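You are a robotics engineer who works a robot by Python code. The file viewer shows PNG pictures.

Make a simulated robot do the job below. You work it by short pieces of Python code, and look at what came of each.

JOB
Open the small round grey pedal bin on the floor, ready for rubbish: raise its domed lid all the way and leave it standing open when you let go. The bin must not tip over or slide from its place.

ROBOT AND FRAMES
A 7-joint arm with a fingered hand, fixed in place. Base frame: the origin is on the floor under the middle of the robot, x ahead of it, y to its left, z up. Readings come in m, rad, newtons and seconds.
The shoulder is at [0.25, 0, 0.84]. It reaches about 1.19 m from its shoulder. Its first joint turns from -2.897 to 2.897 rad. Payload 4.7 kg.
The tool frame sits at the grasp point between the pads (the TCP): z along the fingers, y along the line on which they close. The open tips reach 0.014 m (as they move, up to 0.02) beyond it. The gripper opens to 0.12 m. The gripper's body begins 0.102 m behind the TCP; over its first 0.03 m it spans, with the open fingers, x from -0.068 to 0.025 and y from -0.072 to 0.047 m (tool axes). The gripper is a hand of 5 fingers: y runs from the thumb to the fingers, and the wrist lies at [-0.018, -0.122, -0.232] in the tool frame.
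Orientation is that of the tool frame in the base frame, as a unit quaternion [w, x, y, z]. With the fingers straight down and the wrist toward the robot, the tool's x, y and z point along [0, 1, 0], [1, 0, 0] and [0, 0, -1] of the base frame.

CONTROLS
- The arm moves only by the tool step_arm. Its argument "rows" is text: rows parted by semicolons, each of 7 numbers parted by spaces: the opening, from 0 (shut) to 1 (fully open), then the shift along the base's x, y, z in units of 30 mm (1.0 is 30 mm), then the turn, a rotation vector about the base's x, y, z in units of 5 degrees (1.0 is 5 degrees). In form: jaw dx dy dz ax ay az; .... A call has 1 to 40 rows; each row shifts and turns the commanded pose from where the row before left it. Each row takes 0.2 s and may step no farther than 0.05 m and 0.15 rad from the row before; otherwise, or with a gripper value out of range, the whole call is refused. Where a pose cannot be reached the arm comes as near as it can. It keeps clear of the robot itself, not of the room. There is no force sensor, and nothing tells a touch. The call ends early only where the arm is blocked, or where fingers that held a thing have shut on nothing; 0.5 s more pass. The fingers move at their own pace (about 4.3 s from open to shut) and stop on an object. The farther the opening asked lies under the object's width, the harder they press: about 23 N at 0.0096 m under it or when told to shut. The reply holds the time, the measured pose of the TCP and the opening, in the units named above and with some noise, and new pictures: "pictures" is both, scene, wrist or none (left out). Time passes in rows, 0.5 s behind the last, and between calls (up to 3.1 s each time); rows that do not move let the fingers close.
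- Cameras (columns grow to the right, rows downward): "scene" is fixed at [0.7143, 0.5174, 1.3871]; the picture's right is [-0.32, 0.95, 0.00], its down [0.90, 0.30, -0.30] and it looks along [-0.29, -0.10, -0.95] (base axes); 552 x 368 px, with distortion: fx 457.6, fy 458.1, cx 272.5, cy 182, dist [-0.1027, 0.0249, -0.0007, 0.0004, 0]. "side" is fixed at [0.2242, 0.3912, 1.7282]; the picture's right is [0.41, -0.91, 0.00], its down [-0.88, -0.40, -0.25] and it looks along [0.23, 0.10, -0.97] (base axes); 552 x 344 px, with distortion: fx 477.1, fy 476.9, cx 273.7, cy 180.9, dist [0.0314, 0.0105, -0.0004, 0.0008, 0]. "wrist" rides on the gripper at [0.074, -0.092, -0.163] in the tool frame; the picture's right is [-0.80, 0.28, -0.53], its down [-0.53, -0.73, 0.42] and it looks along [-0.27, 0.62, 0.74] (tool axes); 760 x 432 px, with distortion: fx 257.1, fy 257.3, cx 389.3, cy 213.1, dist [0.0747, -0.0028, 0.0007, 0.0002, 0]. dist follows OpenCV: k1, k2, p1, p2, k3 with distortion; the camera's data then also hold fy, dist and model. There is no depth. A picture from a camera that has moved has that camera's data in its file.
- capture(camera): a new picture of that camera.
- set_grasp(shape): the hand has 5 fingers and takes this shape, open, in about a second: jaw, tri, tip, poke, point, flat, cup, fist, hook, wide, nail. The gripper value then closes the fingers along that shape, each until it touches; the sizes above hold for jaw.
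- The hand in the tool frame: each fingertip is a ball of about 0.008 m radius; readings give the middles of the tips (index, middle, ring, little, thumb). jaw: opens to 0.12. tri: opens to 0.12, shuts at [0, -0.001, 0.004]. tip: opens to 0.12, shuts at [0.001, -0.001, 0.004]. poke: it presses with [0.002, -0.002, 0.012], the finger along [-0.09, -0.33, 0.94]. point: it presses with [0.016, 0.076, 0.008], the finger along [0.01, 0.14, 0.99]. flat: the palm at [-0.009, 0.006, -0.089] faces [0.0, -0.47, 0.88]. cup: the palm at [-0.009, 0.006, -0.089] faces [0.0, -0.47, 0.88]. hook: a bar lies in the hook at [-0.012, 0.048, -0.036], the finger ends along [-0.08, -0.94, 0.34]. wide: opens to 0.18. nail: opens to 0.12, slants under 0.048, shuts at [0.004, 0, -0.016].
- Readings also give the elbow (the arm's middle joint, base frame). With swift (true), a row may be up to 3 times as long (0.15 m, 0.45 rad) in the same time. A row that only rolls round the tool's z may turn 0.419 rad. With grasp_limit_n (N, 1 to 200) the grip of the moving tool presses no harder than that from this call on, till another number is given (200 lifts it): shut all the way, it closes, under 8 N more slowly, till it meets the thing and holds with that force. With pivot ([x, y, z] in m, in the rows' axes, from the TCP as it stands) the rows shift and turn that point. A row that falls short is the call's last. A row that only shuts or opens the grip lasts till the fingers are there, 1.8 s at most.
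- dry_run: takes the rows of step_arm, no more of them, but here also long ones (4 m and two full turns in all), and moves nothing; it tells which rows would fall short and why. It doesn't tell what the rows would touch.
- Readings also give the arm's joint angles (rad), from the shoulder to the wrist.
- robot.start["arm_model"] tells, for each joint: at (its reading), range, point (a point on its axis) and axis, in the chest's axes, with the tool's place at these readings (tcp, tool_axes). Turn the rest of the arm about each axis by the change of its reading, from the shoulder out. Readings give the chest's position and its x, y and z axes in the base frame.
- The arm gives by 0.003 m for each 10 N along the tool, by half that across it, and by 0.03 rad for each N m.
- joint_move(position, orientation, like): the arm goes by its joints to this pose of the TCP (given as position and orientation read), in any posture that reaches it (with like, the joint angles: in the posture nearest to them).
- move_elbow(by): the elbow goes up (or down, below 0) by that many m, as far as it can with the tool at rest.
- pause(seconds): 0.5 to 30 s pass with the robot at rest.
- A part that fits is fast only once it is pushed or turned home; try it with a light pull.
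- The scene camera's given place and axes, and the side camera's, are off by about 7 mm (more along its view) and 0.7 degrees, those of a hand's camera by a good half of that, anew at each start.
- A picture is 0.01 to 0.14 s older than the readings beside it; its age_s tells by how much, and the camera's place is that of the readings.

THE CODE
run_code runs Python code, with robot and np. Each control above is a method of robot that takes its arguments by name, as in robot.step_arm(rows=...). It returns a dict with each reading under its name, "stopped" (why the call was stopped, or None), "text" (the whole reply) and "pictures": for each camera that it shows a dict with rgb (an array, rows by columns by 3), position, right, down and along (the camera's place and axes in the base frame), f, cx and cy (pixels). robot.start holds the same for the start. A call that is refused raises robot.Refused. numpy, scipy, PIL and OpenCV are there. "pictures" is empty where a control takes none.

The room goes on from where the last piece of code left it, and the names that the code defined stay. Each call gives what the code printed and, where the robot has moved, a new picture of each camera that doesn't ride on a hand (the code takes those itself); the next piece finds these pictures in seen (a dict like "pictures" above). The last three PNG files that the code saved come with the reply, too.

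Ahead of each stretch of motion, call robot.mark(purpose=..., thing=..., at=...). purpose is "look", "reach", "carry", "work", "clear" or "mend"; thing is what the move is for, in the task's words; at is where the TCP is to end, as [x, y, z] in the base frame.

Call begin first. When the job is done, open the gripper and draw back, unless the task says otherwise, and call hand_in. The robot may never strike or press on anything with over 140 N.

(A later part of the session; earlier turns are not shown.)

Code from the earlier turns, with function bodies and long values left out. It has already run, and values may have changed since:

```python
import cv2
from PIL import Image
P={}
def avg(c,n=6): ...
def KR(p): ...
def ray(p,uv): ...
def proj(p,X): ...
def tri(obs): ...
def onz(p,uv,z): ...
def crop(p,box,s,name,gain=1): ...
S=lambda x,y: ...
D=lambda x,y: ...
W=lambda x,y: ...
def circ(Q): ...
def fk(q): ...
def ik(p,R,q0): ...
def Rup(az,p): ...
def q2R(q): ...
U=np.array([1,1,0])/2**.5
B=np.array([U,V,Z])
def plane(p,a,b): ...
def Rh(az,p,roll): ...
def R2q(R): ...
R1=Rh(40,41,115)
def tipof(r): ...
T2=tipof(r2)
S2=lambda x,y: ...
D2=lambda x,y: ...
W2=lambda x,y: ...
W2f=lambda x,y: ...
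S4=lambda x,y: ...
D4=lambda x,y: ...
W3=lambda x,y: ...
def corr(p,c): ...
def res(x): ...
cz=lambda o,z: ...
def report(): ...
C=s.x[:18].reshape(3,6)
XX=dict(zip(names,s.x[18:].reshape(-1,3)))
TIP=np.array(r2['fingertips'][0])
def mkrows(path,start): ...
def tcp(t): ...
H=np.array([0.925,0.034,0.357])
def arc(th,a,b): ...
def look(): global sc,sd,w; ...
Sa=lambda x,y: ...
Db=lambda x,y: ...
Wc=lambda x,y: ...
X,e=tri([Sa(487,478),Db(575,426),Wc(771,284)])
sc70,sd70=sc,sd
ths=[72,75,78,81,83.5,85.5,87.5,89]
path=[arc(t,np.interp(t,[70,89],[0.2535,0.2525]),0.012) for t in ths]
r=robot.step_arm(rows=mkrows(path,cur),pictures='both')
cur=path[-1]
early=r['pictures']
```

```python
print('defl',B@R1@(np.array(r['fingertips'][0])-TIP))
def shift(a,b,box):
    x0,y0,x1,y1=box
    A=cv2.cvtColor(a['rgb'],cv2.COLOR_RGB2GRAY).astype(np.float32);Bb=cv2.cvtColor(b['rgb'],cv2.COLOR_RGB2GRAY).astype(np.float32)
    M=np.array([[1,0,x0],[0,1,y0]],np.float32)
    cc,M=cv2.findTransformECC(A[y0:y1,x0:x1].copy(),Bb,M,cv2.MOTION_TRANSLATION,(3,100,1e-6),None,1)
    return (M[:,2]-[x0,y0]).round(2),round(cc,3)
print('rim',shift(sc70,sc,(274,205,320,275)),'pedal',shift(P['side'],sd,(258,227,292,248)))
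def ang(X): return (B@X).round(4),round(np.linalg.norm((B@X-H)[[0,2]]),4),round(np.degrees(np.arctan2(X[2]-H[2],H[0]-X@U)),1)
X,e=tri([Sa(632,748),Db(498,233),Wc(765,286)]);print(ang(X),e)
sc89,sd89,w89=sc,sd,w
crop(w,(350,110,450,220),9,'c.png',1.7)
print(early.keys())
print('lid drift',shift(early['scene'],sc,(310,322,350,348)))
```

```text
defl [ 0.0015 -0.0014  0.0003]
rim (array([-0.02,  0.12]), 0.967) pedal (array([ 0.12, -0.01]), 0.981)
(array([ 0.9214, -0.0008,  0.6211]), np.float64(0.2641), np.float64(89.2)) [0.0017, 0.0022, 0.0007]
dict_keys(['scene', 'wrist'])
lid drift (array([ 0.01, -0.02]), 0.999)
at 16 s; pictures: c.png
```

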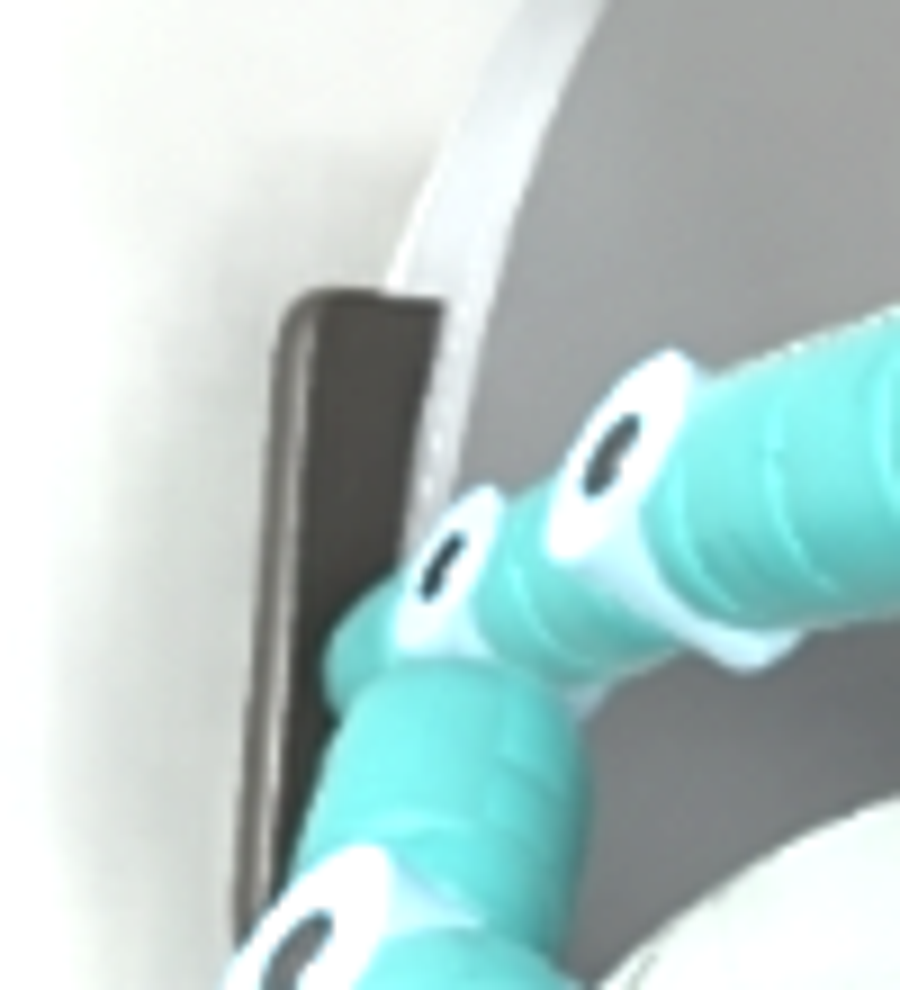

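```python
path=[arc(90,0.2545,0.012),arc(91,0.256,0.012),arc(92,0.2565,0.012)]
robot.mark(purpose='work',thing='domed lid of the pedal bin',at=tcp(path[-1]))
r=robot.step_arm(rows=mkrows(path,cur),pictures='both');cur=path[-1];print(r['text'],B@tipof(r),cur)
early=r['pictures']
look()
print('defl',B@R1@(np.array(r['fingertips'][0])-TIP))
print('rim',shift(sc70,sc,(274,205,320,275)),'pedal',shift(P['side'],sd,(258,227,292,248)))
```

```text
clock: 16.6
position: [0.57, 0.7056, 0.6506]
orientation: [-0.497, 0.786, 0.225, 0.293]
finger_gap: 0.0001
shape: point
fingertips: [[0.0176, 0.0745, -0.0001], [-0.0107, -0.0088, -0.0677], [-0.0302, -0.0104, -0.0749], [-0.0439, -0.0112, -0.0809], [0.0215, 0.0369, -0.0327]]
joint angles: [-1.262, 0.353, 0.709, 1.562, 1.059, -0.48, 1.395]
elbow: [0.3472, 0.3047, 1.1527]
joints allow a turn about the tool's z of: [3.665, -6.283]
chest position: [0.2505, 0.0004, 0.8409]
chest axes: [[1.0, 0.0, -0.0001], [0.0, 1.0, -0.0002], [0.0001, 0.0002, 1.0]] [0.9243 0.0323 0.6143] [0.922  0.034  0.6138]
defl [ 0.0015 -0.0014  0.0003]
rim (array([0.02, 0.08]), 0.96) pedal (array([ 0.22, -0.11]), 0.983)
at 17 s; pictures: scene, side, c.png, a.png, b.png
```

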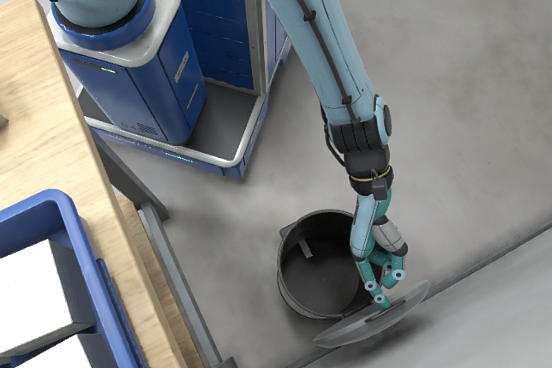

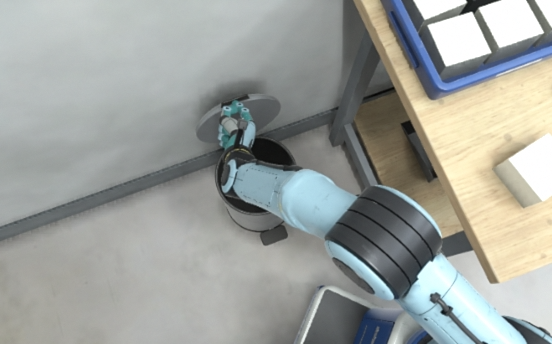

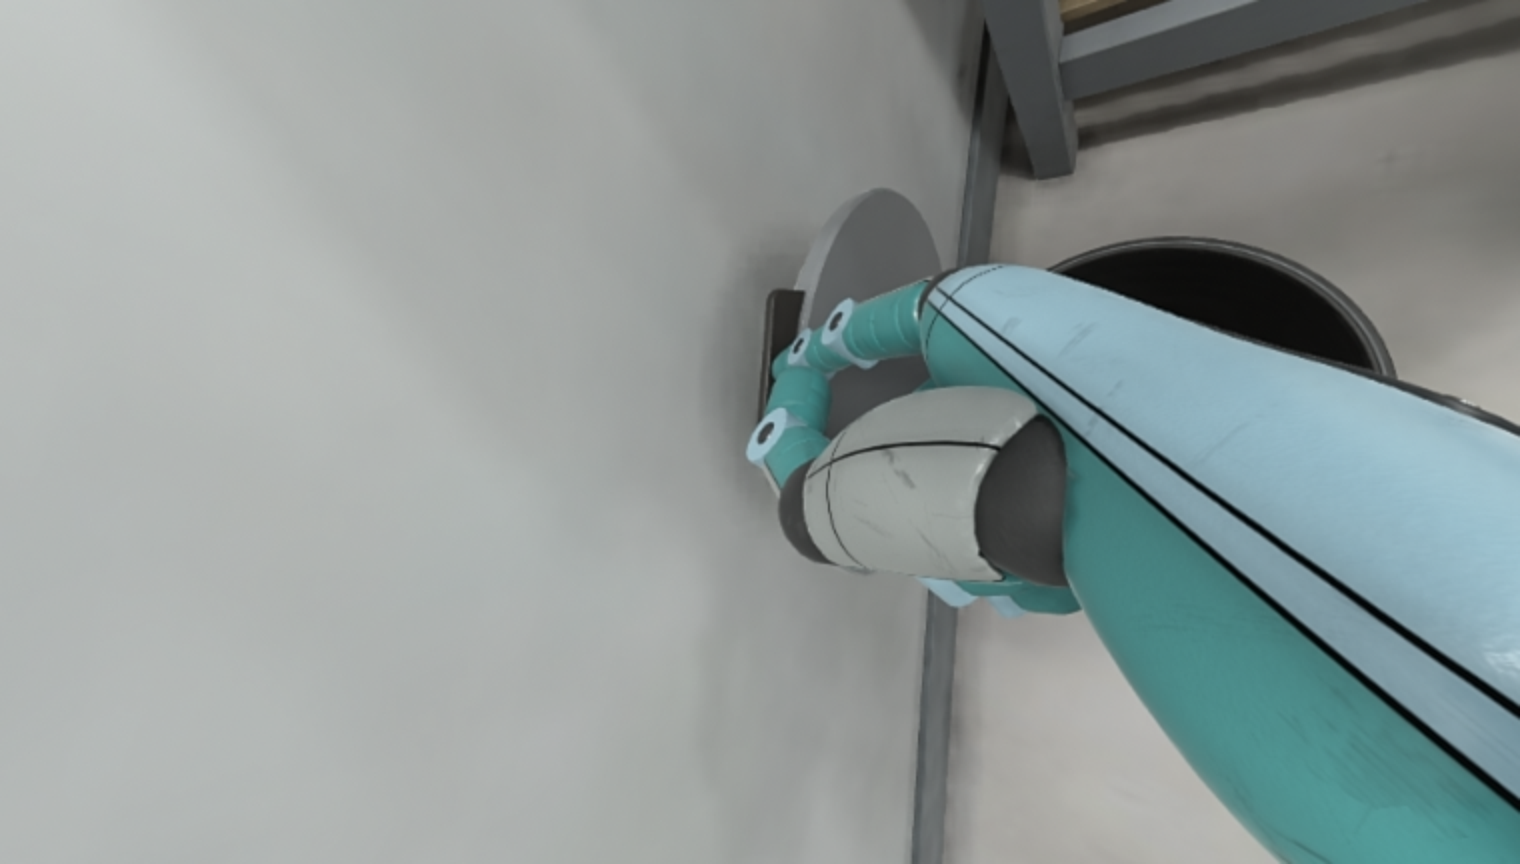

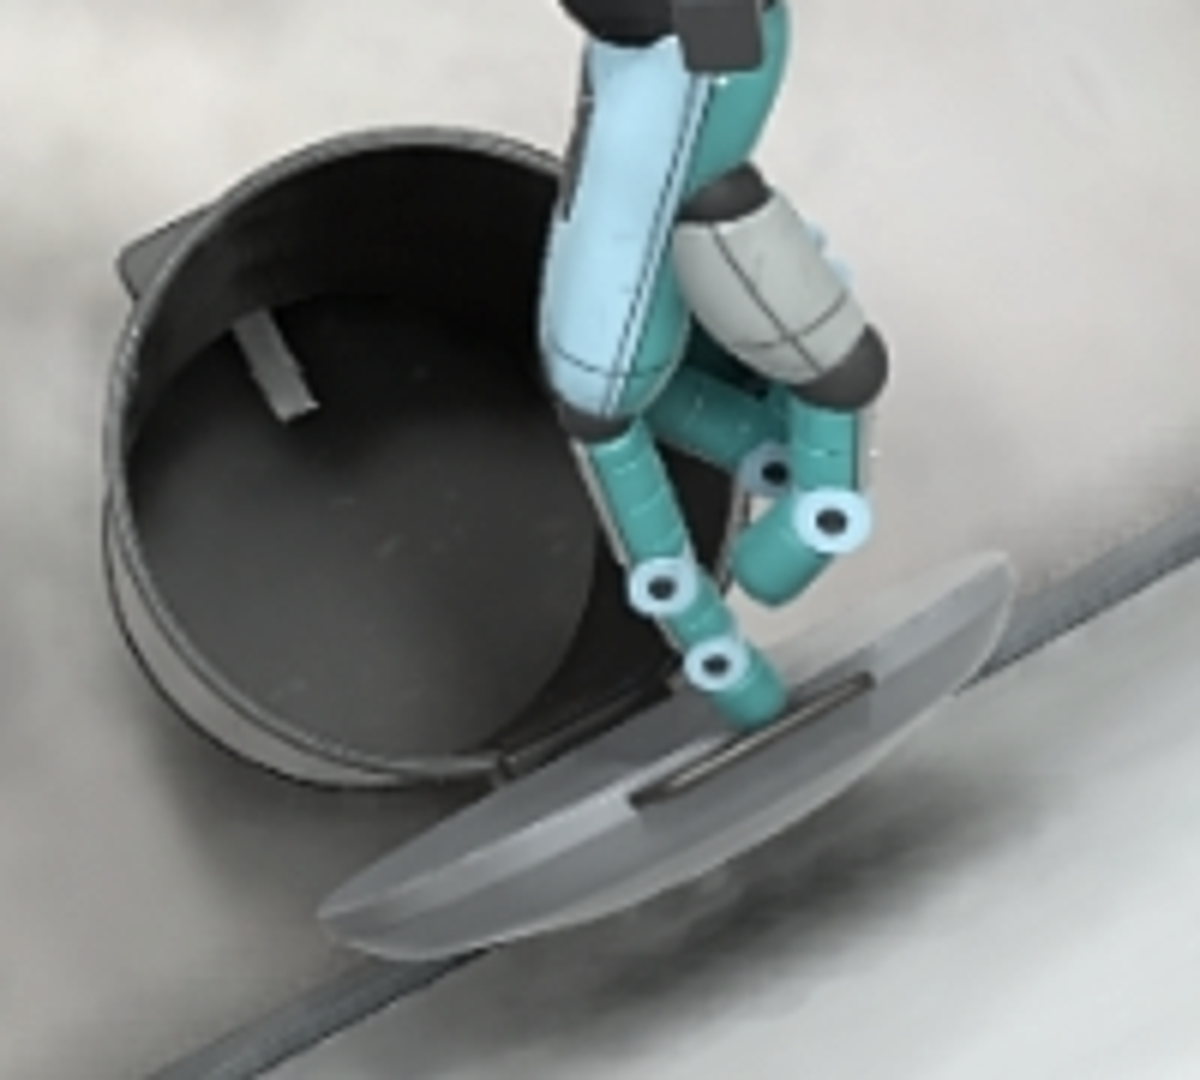

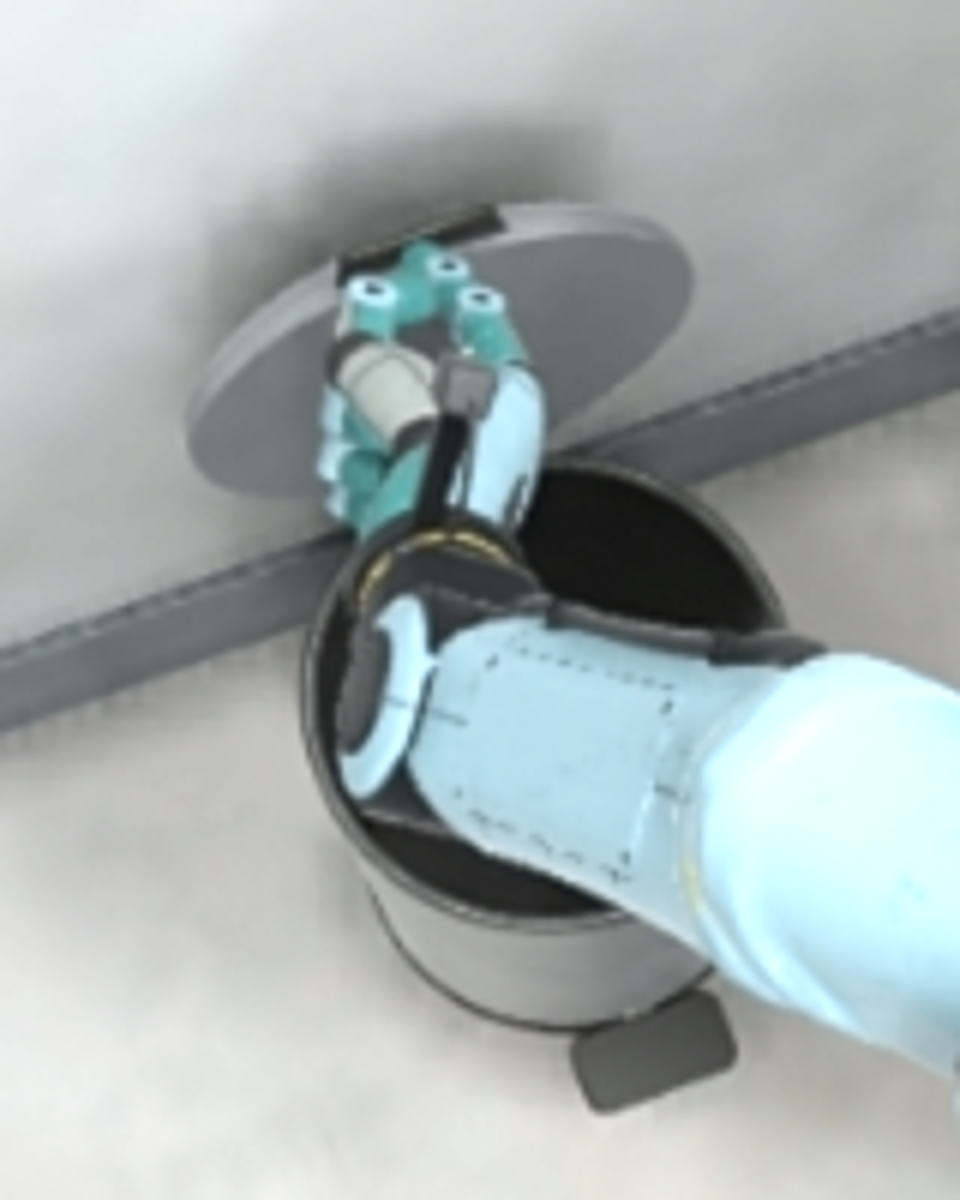

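```python
def push(ths,a=0.2555):
    global r,cur,early
    path=[arc(t,a,0.012) for t in ths]
    robot.mark(purpose='work',thing='domed lid of the pedal bin',at=tcp(path[-1]))
    r=robot.step_arm(rows=mkrows(path,cur),pictures='both');cur=path[-1];print(r['stopped'],r['clock'],B@tipof(r),cur)
    early=r['pictures']
    look()
    crop(w,(340,70,520,300),4,'c.png',1.5)
    print('defl',B@R1@(np.array(r['fingertips'][0])-TIP))
    print('rim',shift(sc70,sc,(274,205,320,275)),'pedal',shift(P['side'],sd,(258,229,292,248)))
push([93.3,94.6,95.7])
```

```text
None 17.6 [0.9394 0.0323 0.6104] [0.9384 0.034  0.6124]
defl [ 0.0015 -0.0014  0.0003]
rim (array([0.07, 0.06]), 0.958) pedal (array([ 0.25, -0.12]), 0.987)
at 18 s; pictures: scene, side, a.png, b.png, c.png
```

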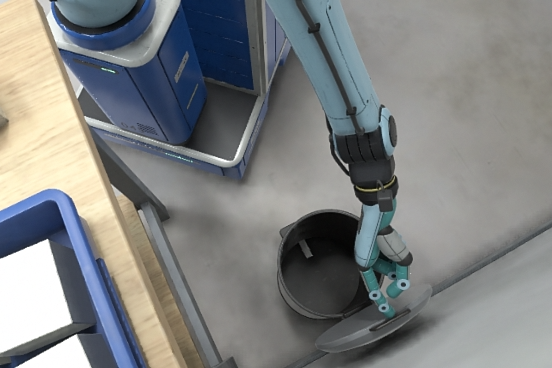

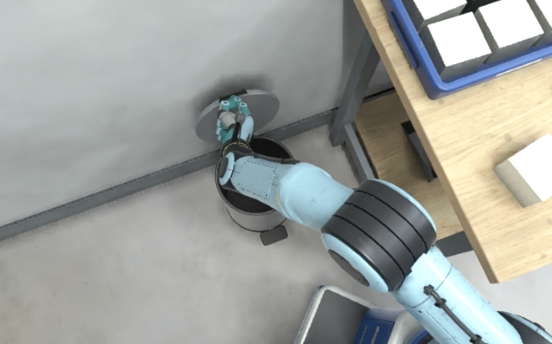

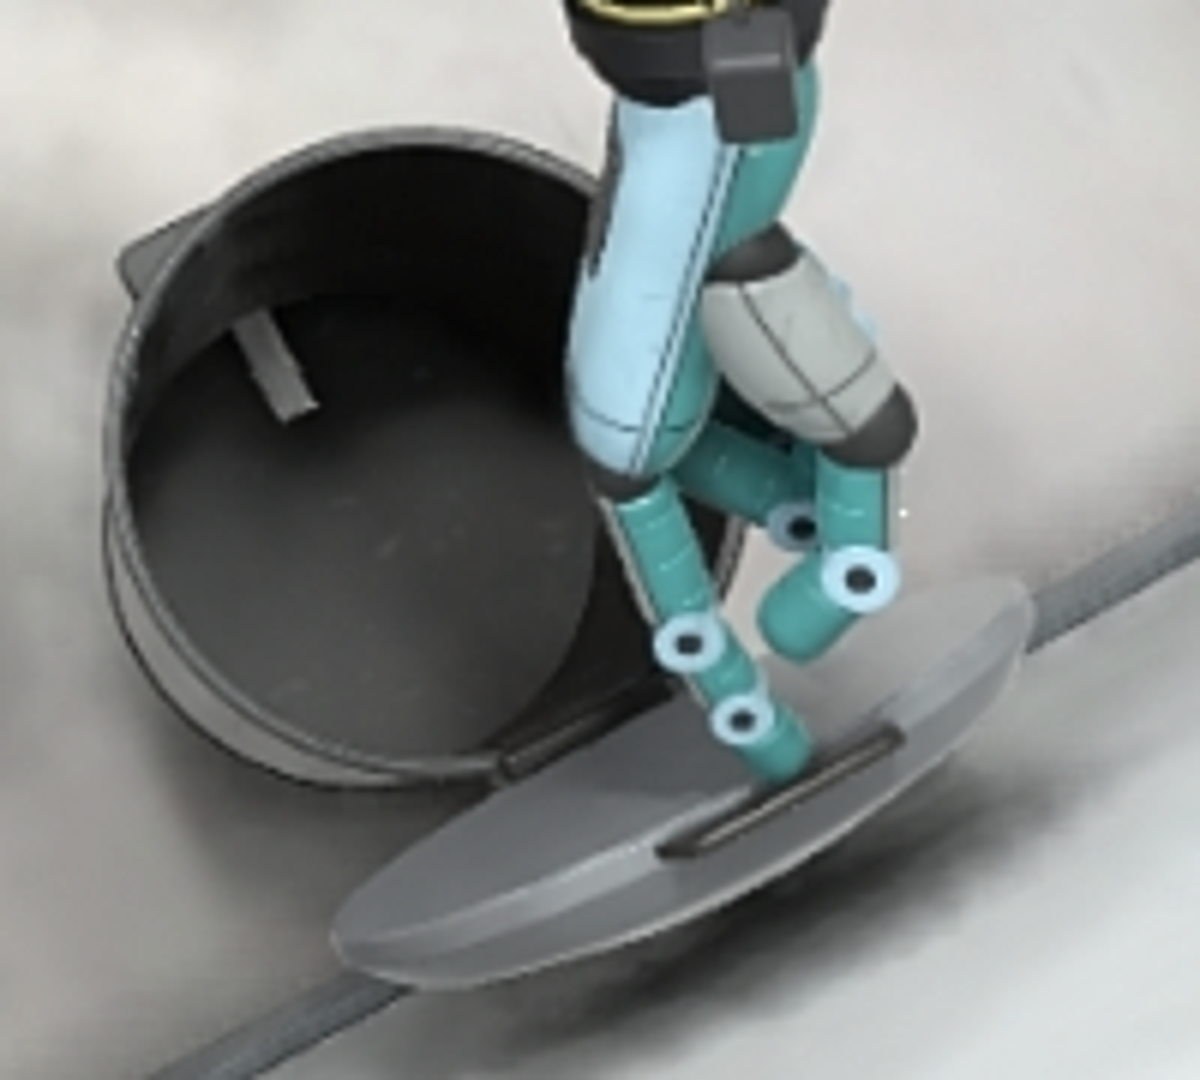

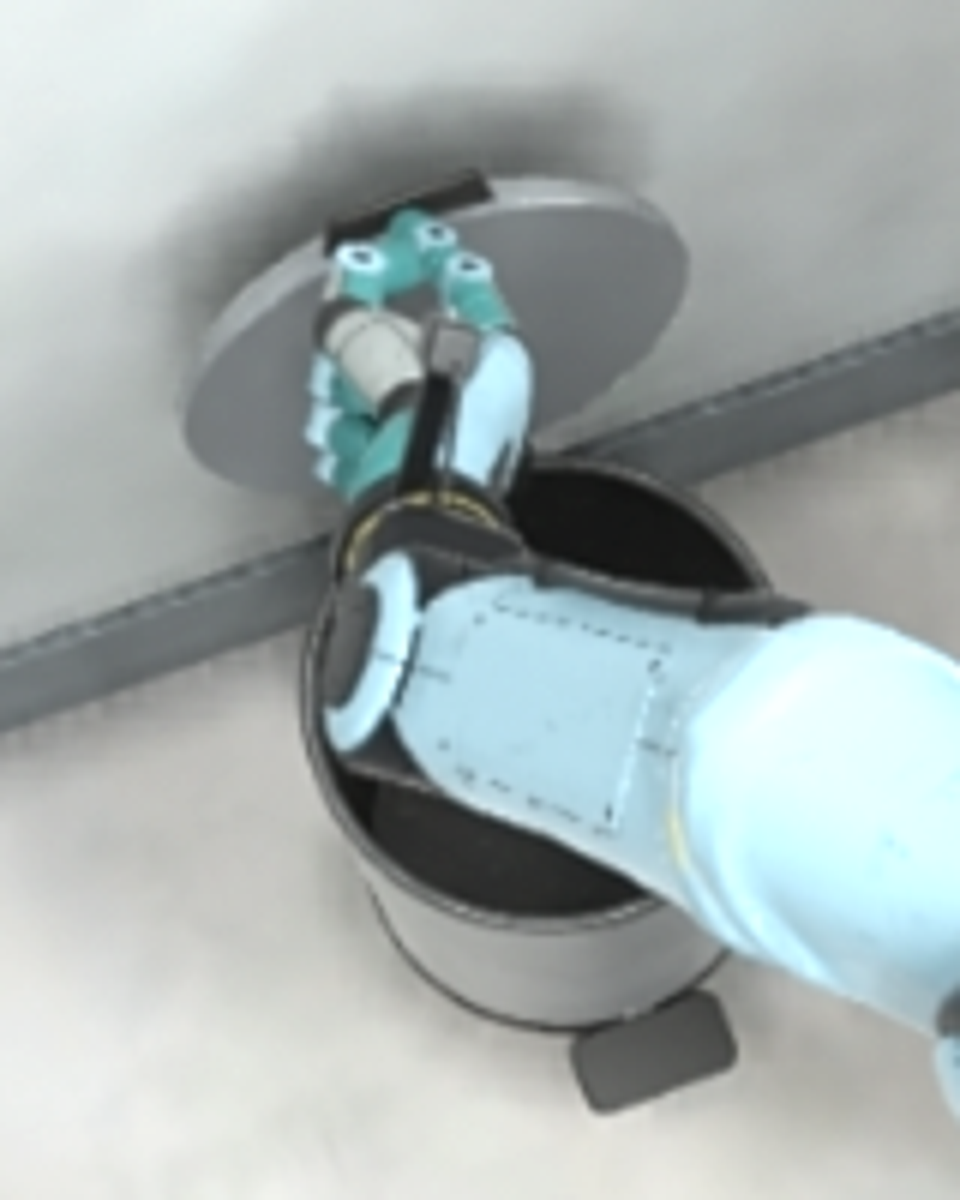

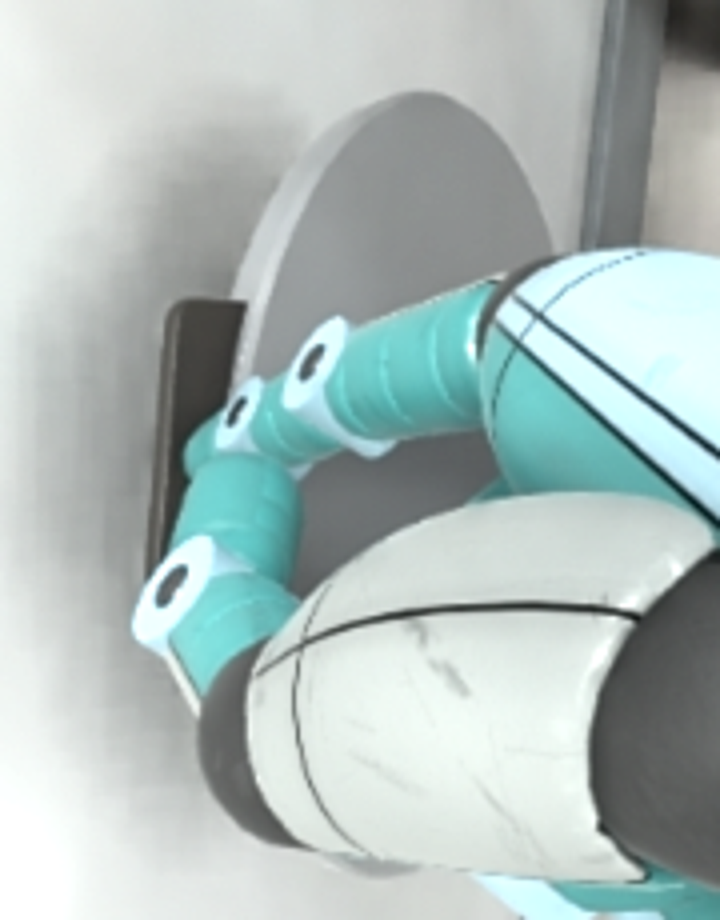

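```python
push([97,98.3,99.4])
```

```text
None 18.7 [0.9517 0.0311 0.6117] [0.9549 0.034  0.611 ]
defl [-0.0001 -0.0016  0.0001]
rim (array([0.84, 1.23]), 0.935) pedal (array([ 0.14, -0.55]), 0.987)
at 19 s; pictures: scene, side, a.png, b.png, c.png
```

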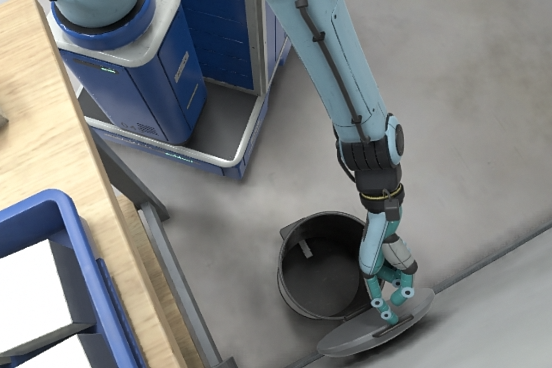

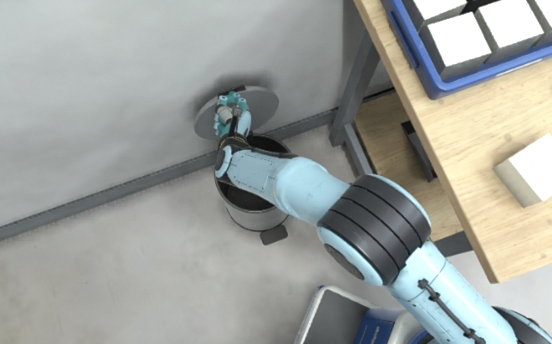

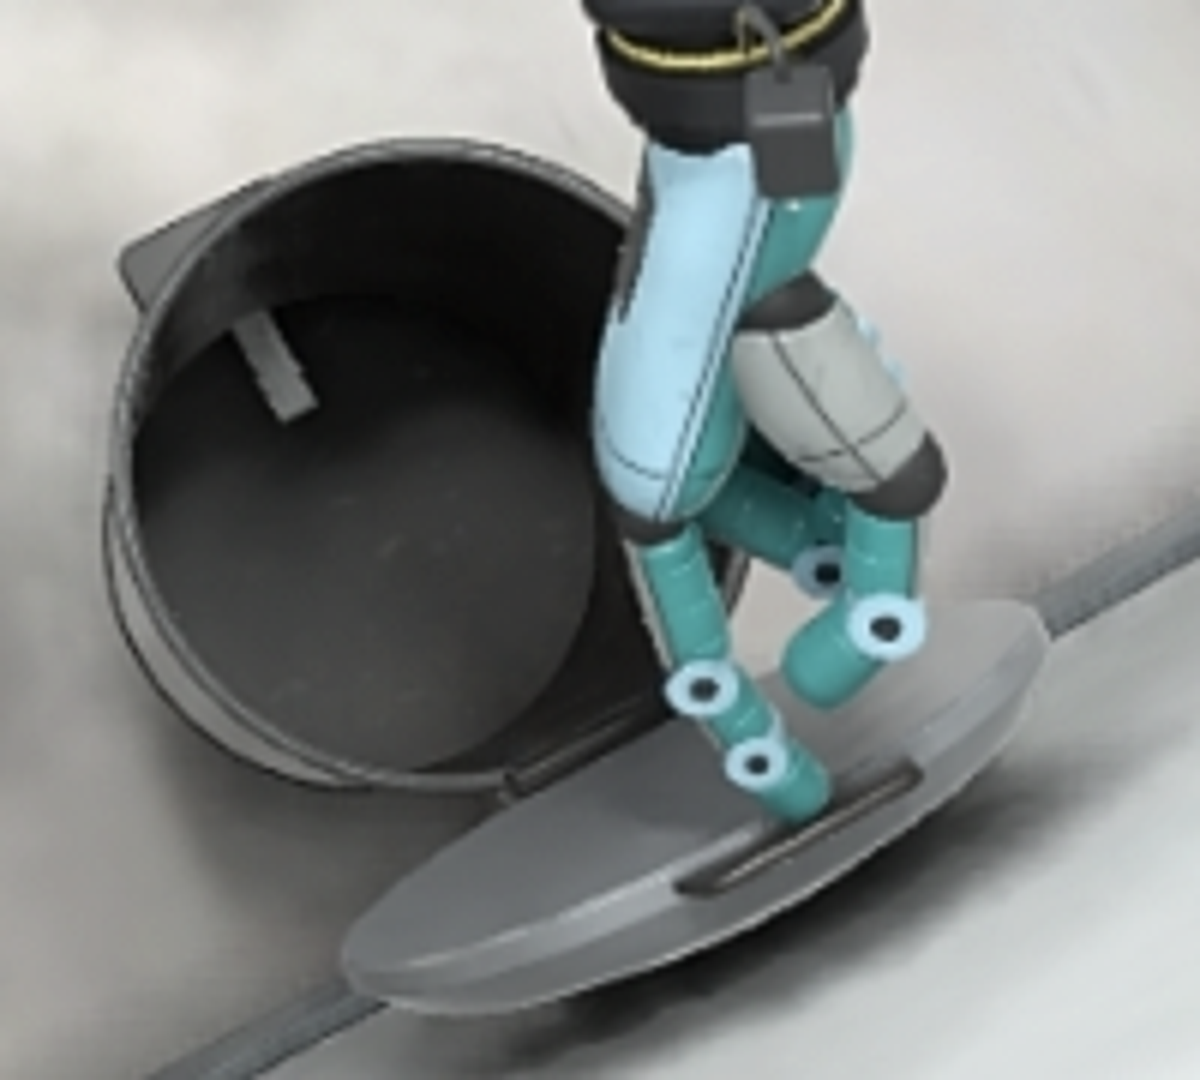

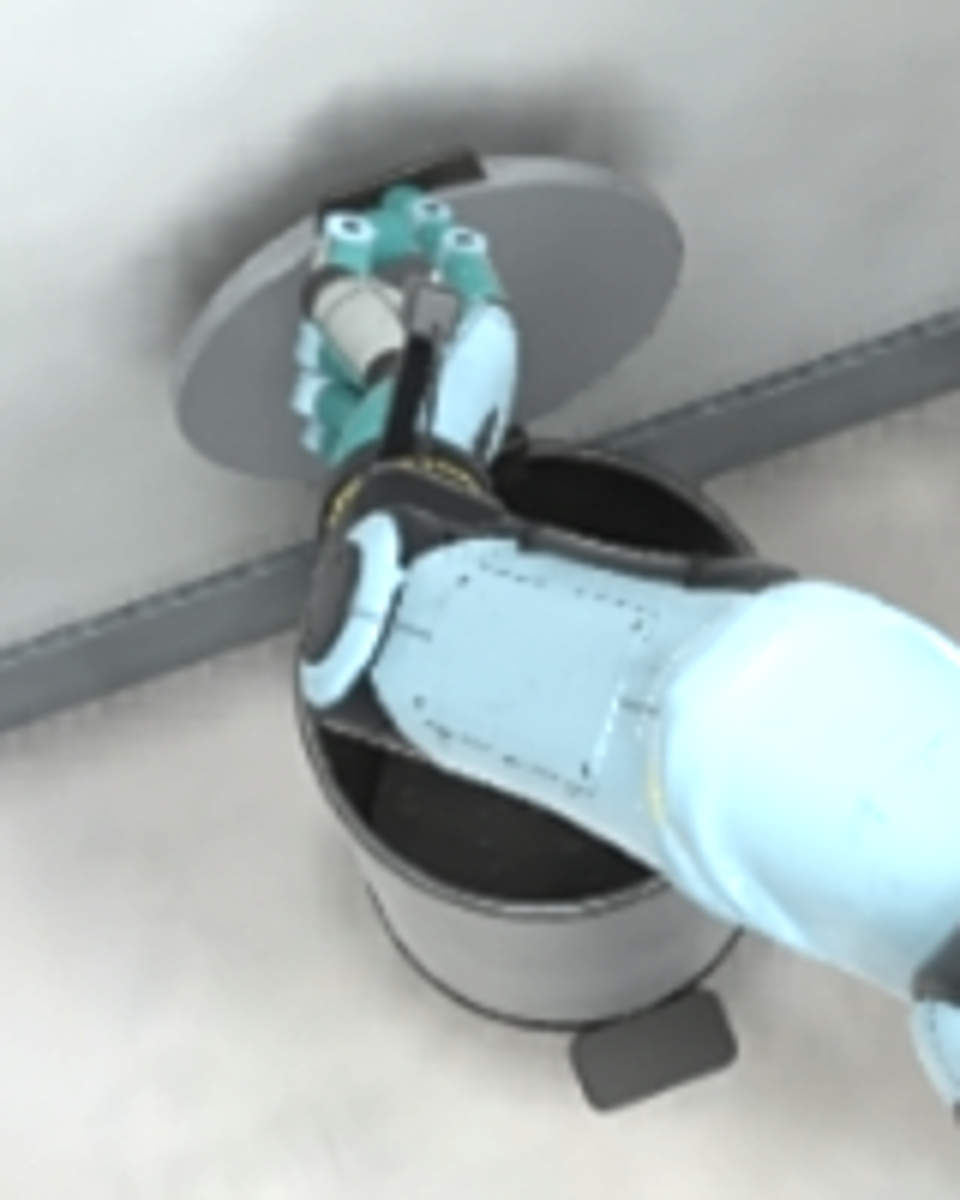

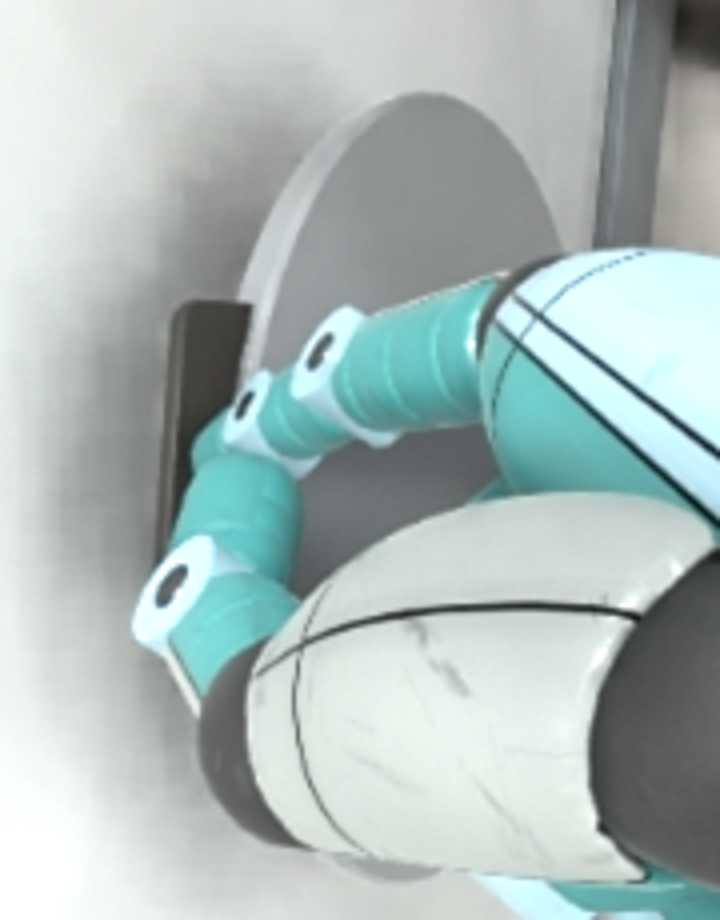

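```python
offs=[(-0.003,0.0),(-0.007,0.0005),(-0.011,0.001),(-0.015,0.003),(-0.021,0.007),(-0.032,0.015),(-0.050,0.028),(-0.075,0.046),(-0.103,0.066),(-0.131,0.086),(-0.156,0.104),(-0.173,0.116),(-0.18,0.121)]
path=[cur+np.array([a,0,b]) for a,b in offs]
rows=mkrows(path,cur);d=robot.dry_run(rows=rows)['text'];print(d)
assert 'every row is in reach' in d
robot.mark(purpose='clear',thing='domed lid of the pedal bin',at=tcp(path[-1]))
r=robot.step_arm(rows=rows,pictures='both');cur=path[-1];print(r['text'])
early=r['pictures'];look()
print('rim',shift(sc70,sc,(274,235,300,300)),'pedal scene',shift(sc70,sc,(276,222,296,242)))
```

```text
every row is in reach
fingertips at the last pose, as now bent (base frame): [[0.526, 0.571, 0.732], [0.436, 0.543, 0.79], [0.419, 0.536, 0.781], [0.408, 0.531, 0.773], [0.498, 0.559, 0.771]]
clock: 21.9
position: [0.4657, 0.6007, 0.7683]
orientation: [-0.497, 0.785, 0.223, 0.293]
finger_gap: 0.0
shape: point
fingertips: [[0.0148, 0.0733, -0.0004], [-0.0107, -0.0088, -0.0677], [-0.0302, -0.0104, -0.0749], [-0.0439, -0.0112, -0.0809], [0.0215, 0.0369, -0.0327]]
joint angles: [-1.415, 0.003, 0.621, 1.958, 1.311, -0.539, 1.258]
elbow: [0.2772, 0.1762, 1.2577]
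joints allow a turn about the tool's z of: [0.698, -5.411]
chest position: [0.2505, 0.0003, 0.8409]
chest axes: [[1.0, 0.0, -0.0001], [0.0, 1.0, -0.0001], [0.0001, 0.0001, 1.0]]
rim (array([-0.02,  0.09]), 0.997) pedal scene (array([-0.01, -0.02]), 0.997)
at 22 s; pictures: scene, side, c.png, a.png, b.png
```

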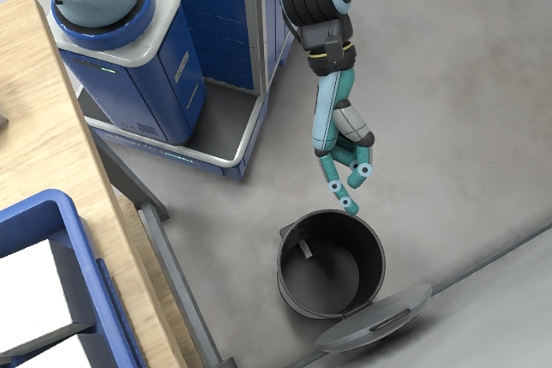

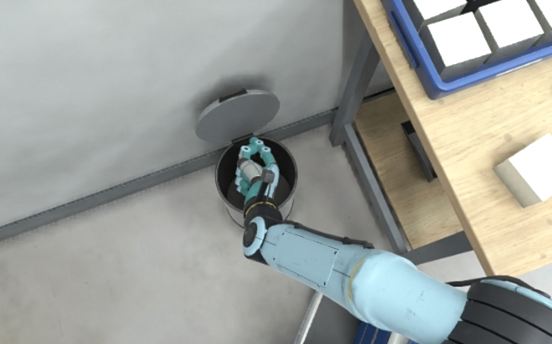

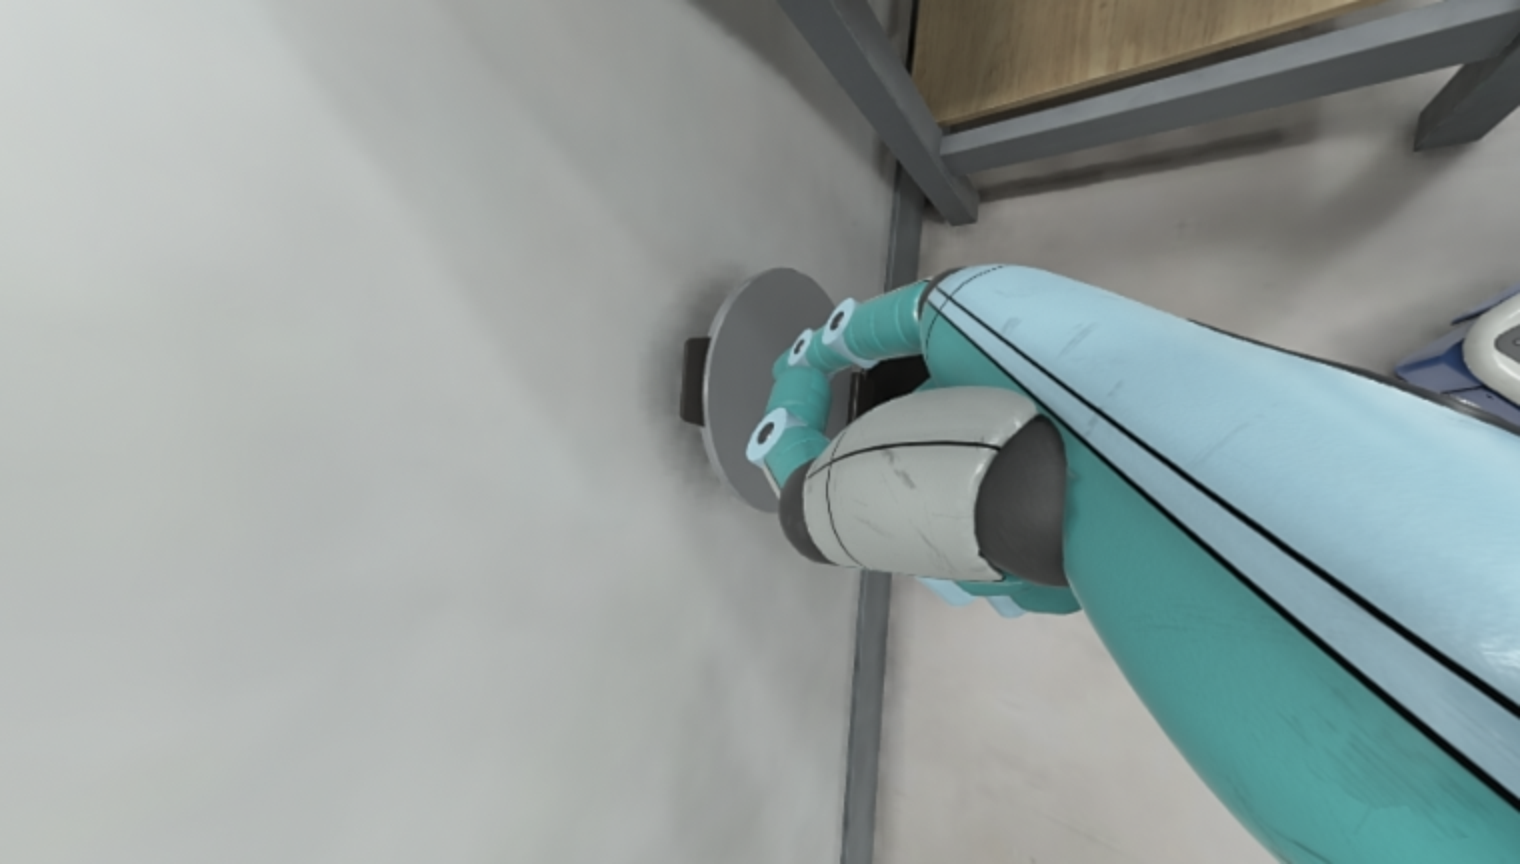

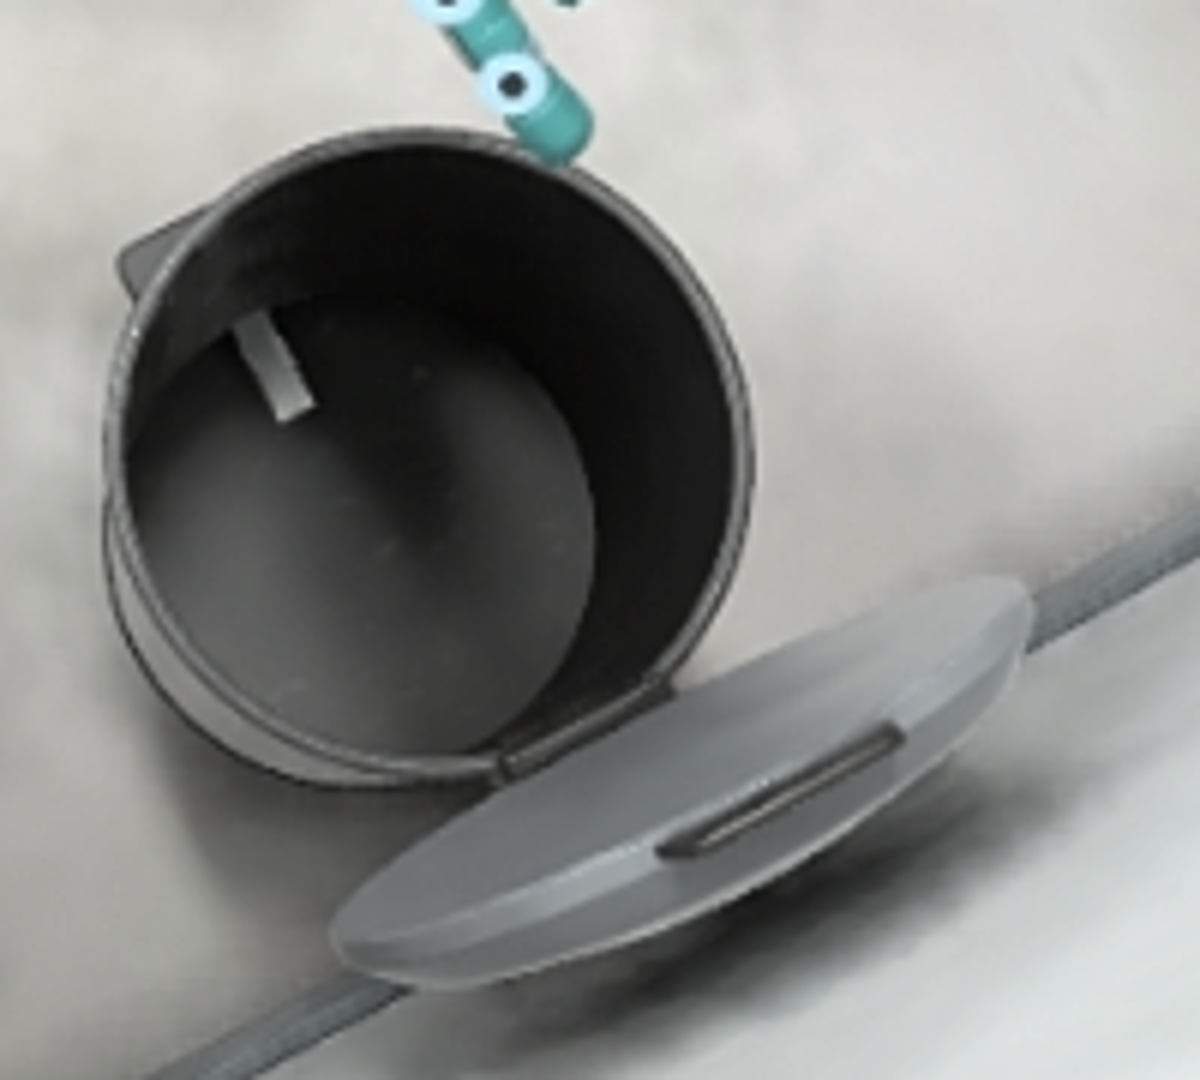

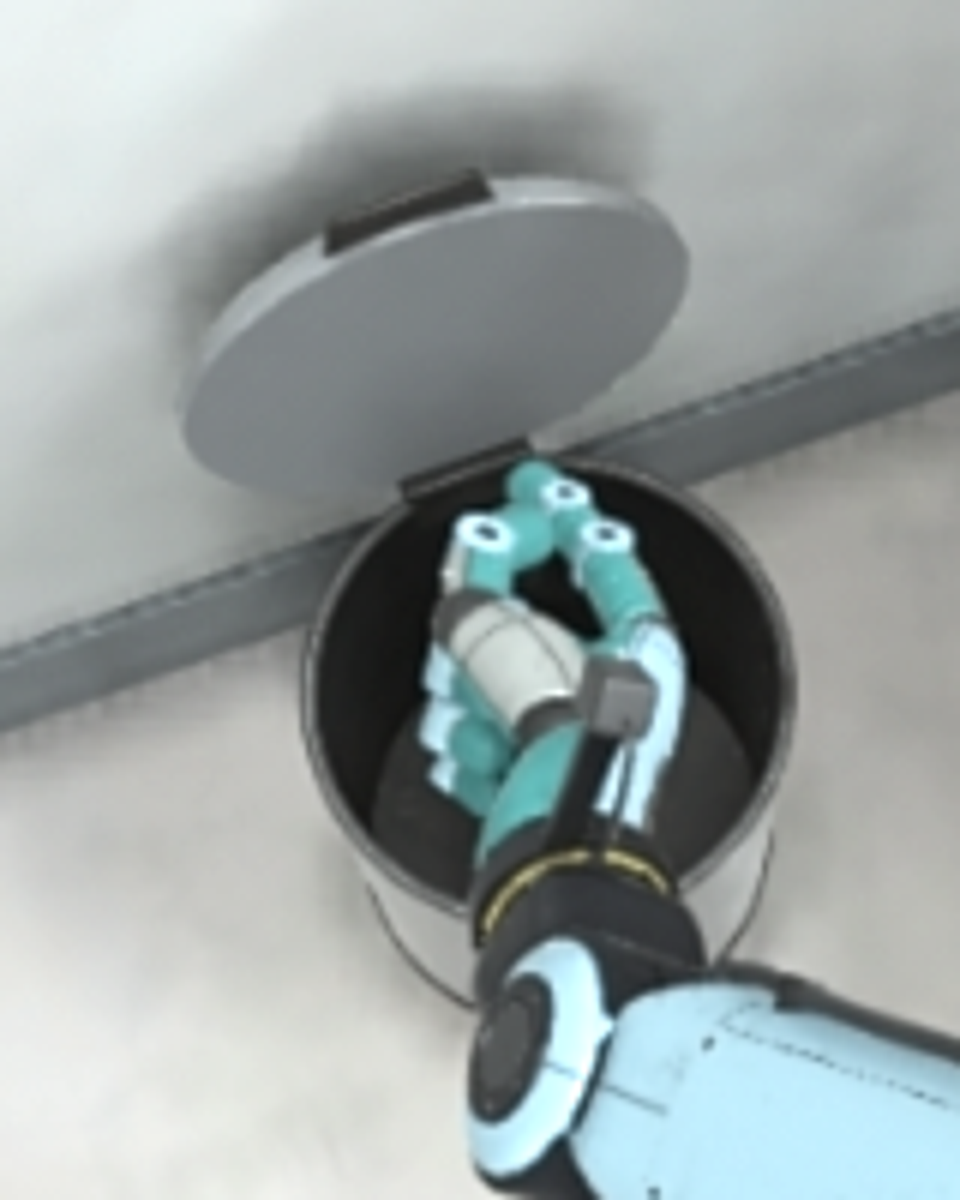

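```python
scA=sc
robot.mark(purpose='clear',thing='domed lid of the pedal bin',at=tcp(cur))
r=robot.set_grasp(shape='jaw');print(r['text'])
look()
print('lid drift',shift(early['scene'],sc,(312,315,400,356)))
print('base ring vs start',shift(P['side'],sd,(222,205,238,226)),shift(P['scene'],sc,(276,224,284,234)))
X,e=tri([Sa(683,848),Db(478,170),Wc(686,339)]);print(ang(X),e)
```

```text
clock: 22.8
position: [0.4658, 0.6008, 0.7683]
orientation: [-0.497, 0.785, 0.224, 0.293]
finger_gap: 0.1122
shape: jaw
fingertips: [[0.0067, 0.0679, 0.0039], [-0.0121, 0.0594, 0.0045], [-0.0327, 0.06, 0.0018], [-0.0512, 0.0567, -0.0165], [0.0008, -0.0629, 0.0042]]
joint angles: [-1.415, 0.003, 0.621, 1.958, 1.309, -0.539, 1.258]
elbow: [0.2772, 0.1762, 1.2577]
chest position: [0.2505, 0.0003, 0.8409]
chest axes: [[1.0, 0.0, -0.0001], [0.0, 1.0, -0.0001], [0.0001, 0.0001, 1.0]]
lid drift (array([-0.,  0.]), 0.999)
base ring vs start (array([3.81, 4.72]), 0.567) (array([-0.06,  0.  ]), 0.996)
(array([ 0.9511, -0.0008,  0.621 ]), np.float64(0.2652), np.float64(95.7)) [0.0023, 0.0008, 0.0017]
at 23 s; pictures: scene, side, c.png, a.png, b.png
```

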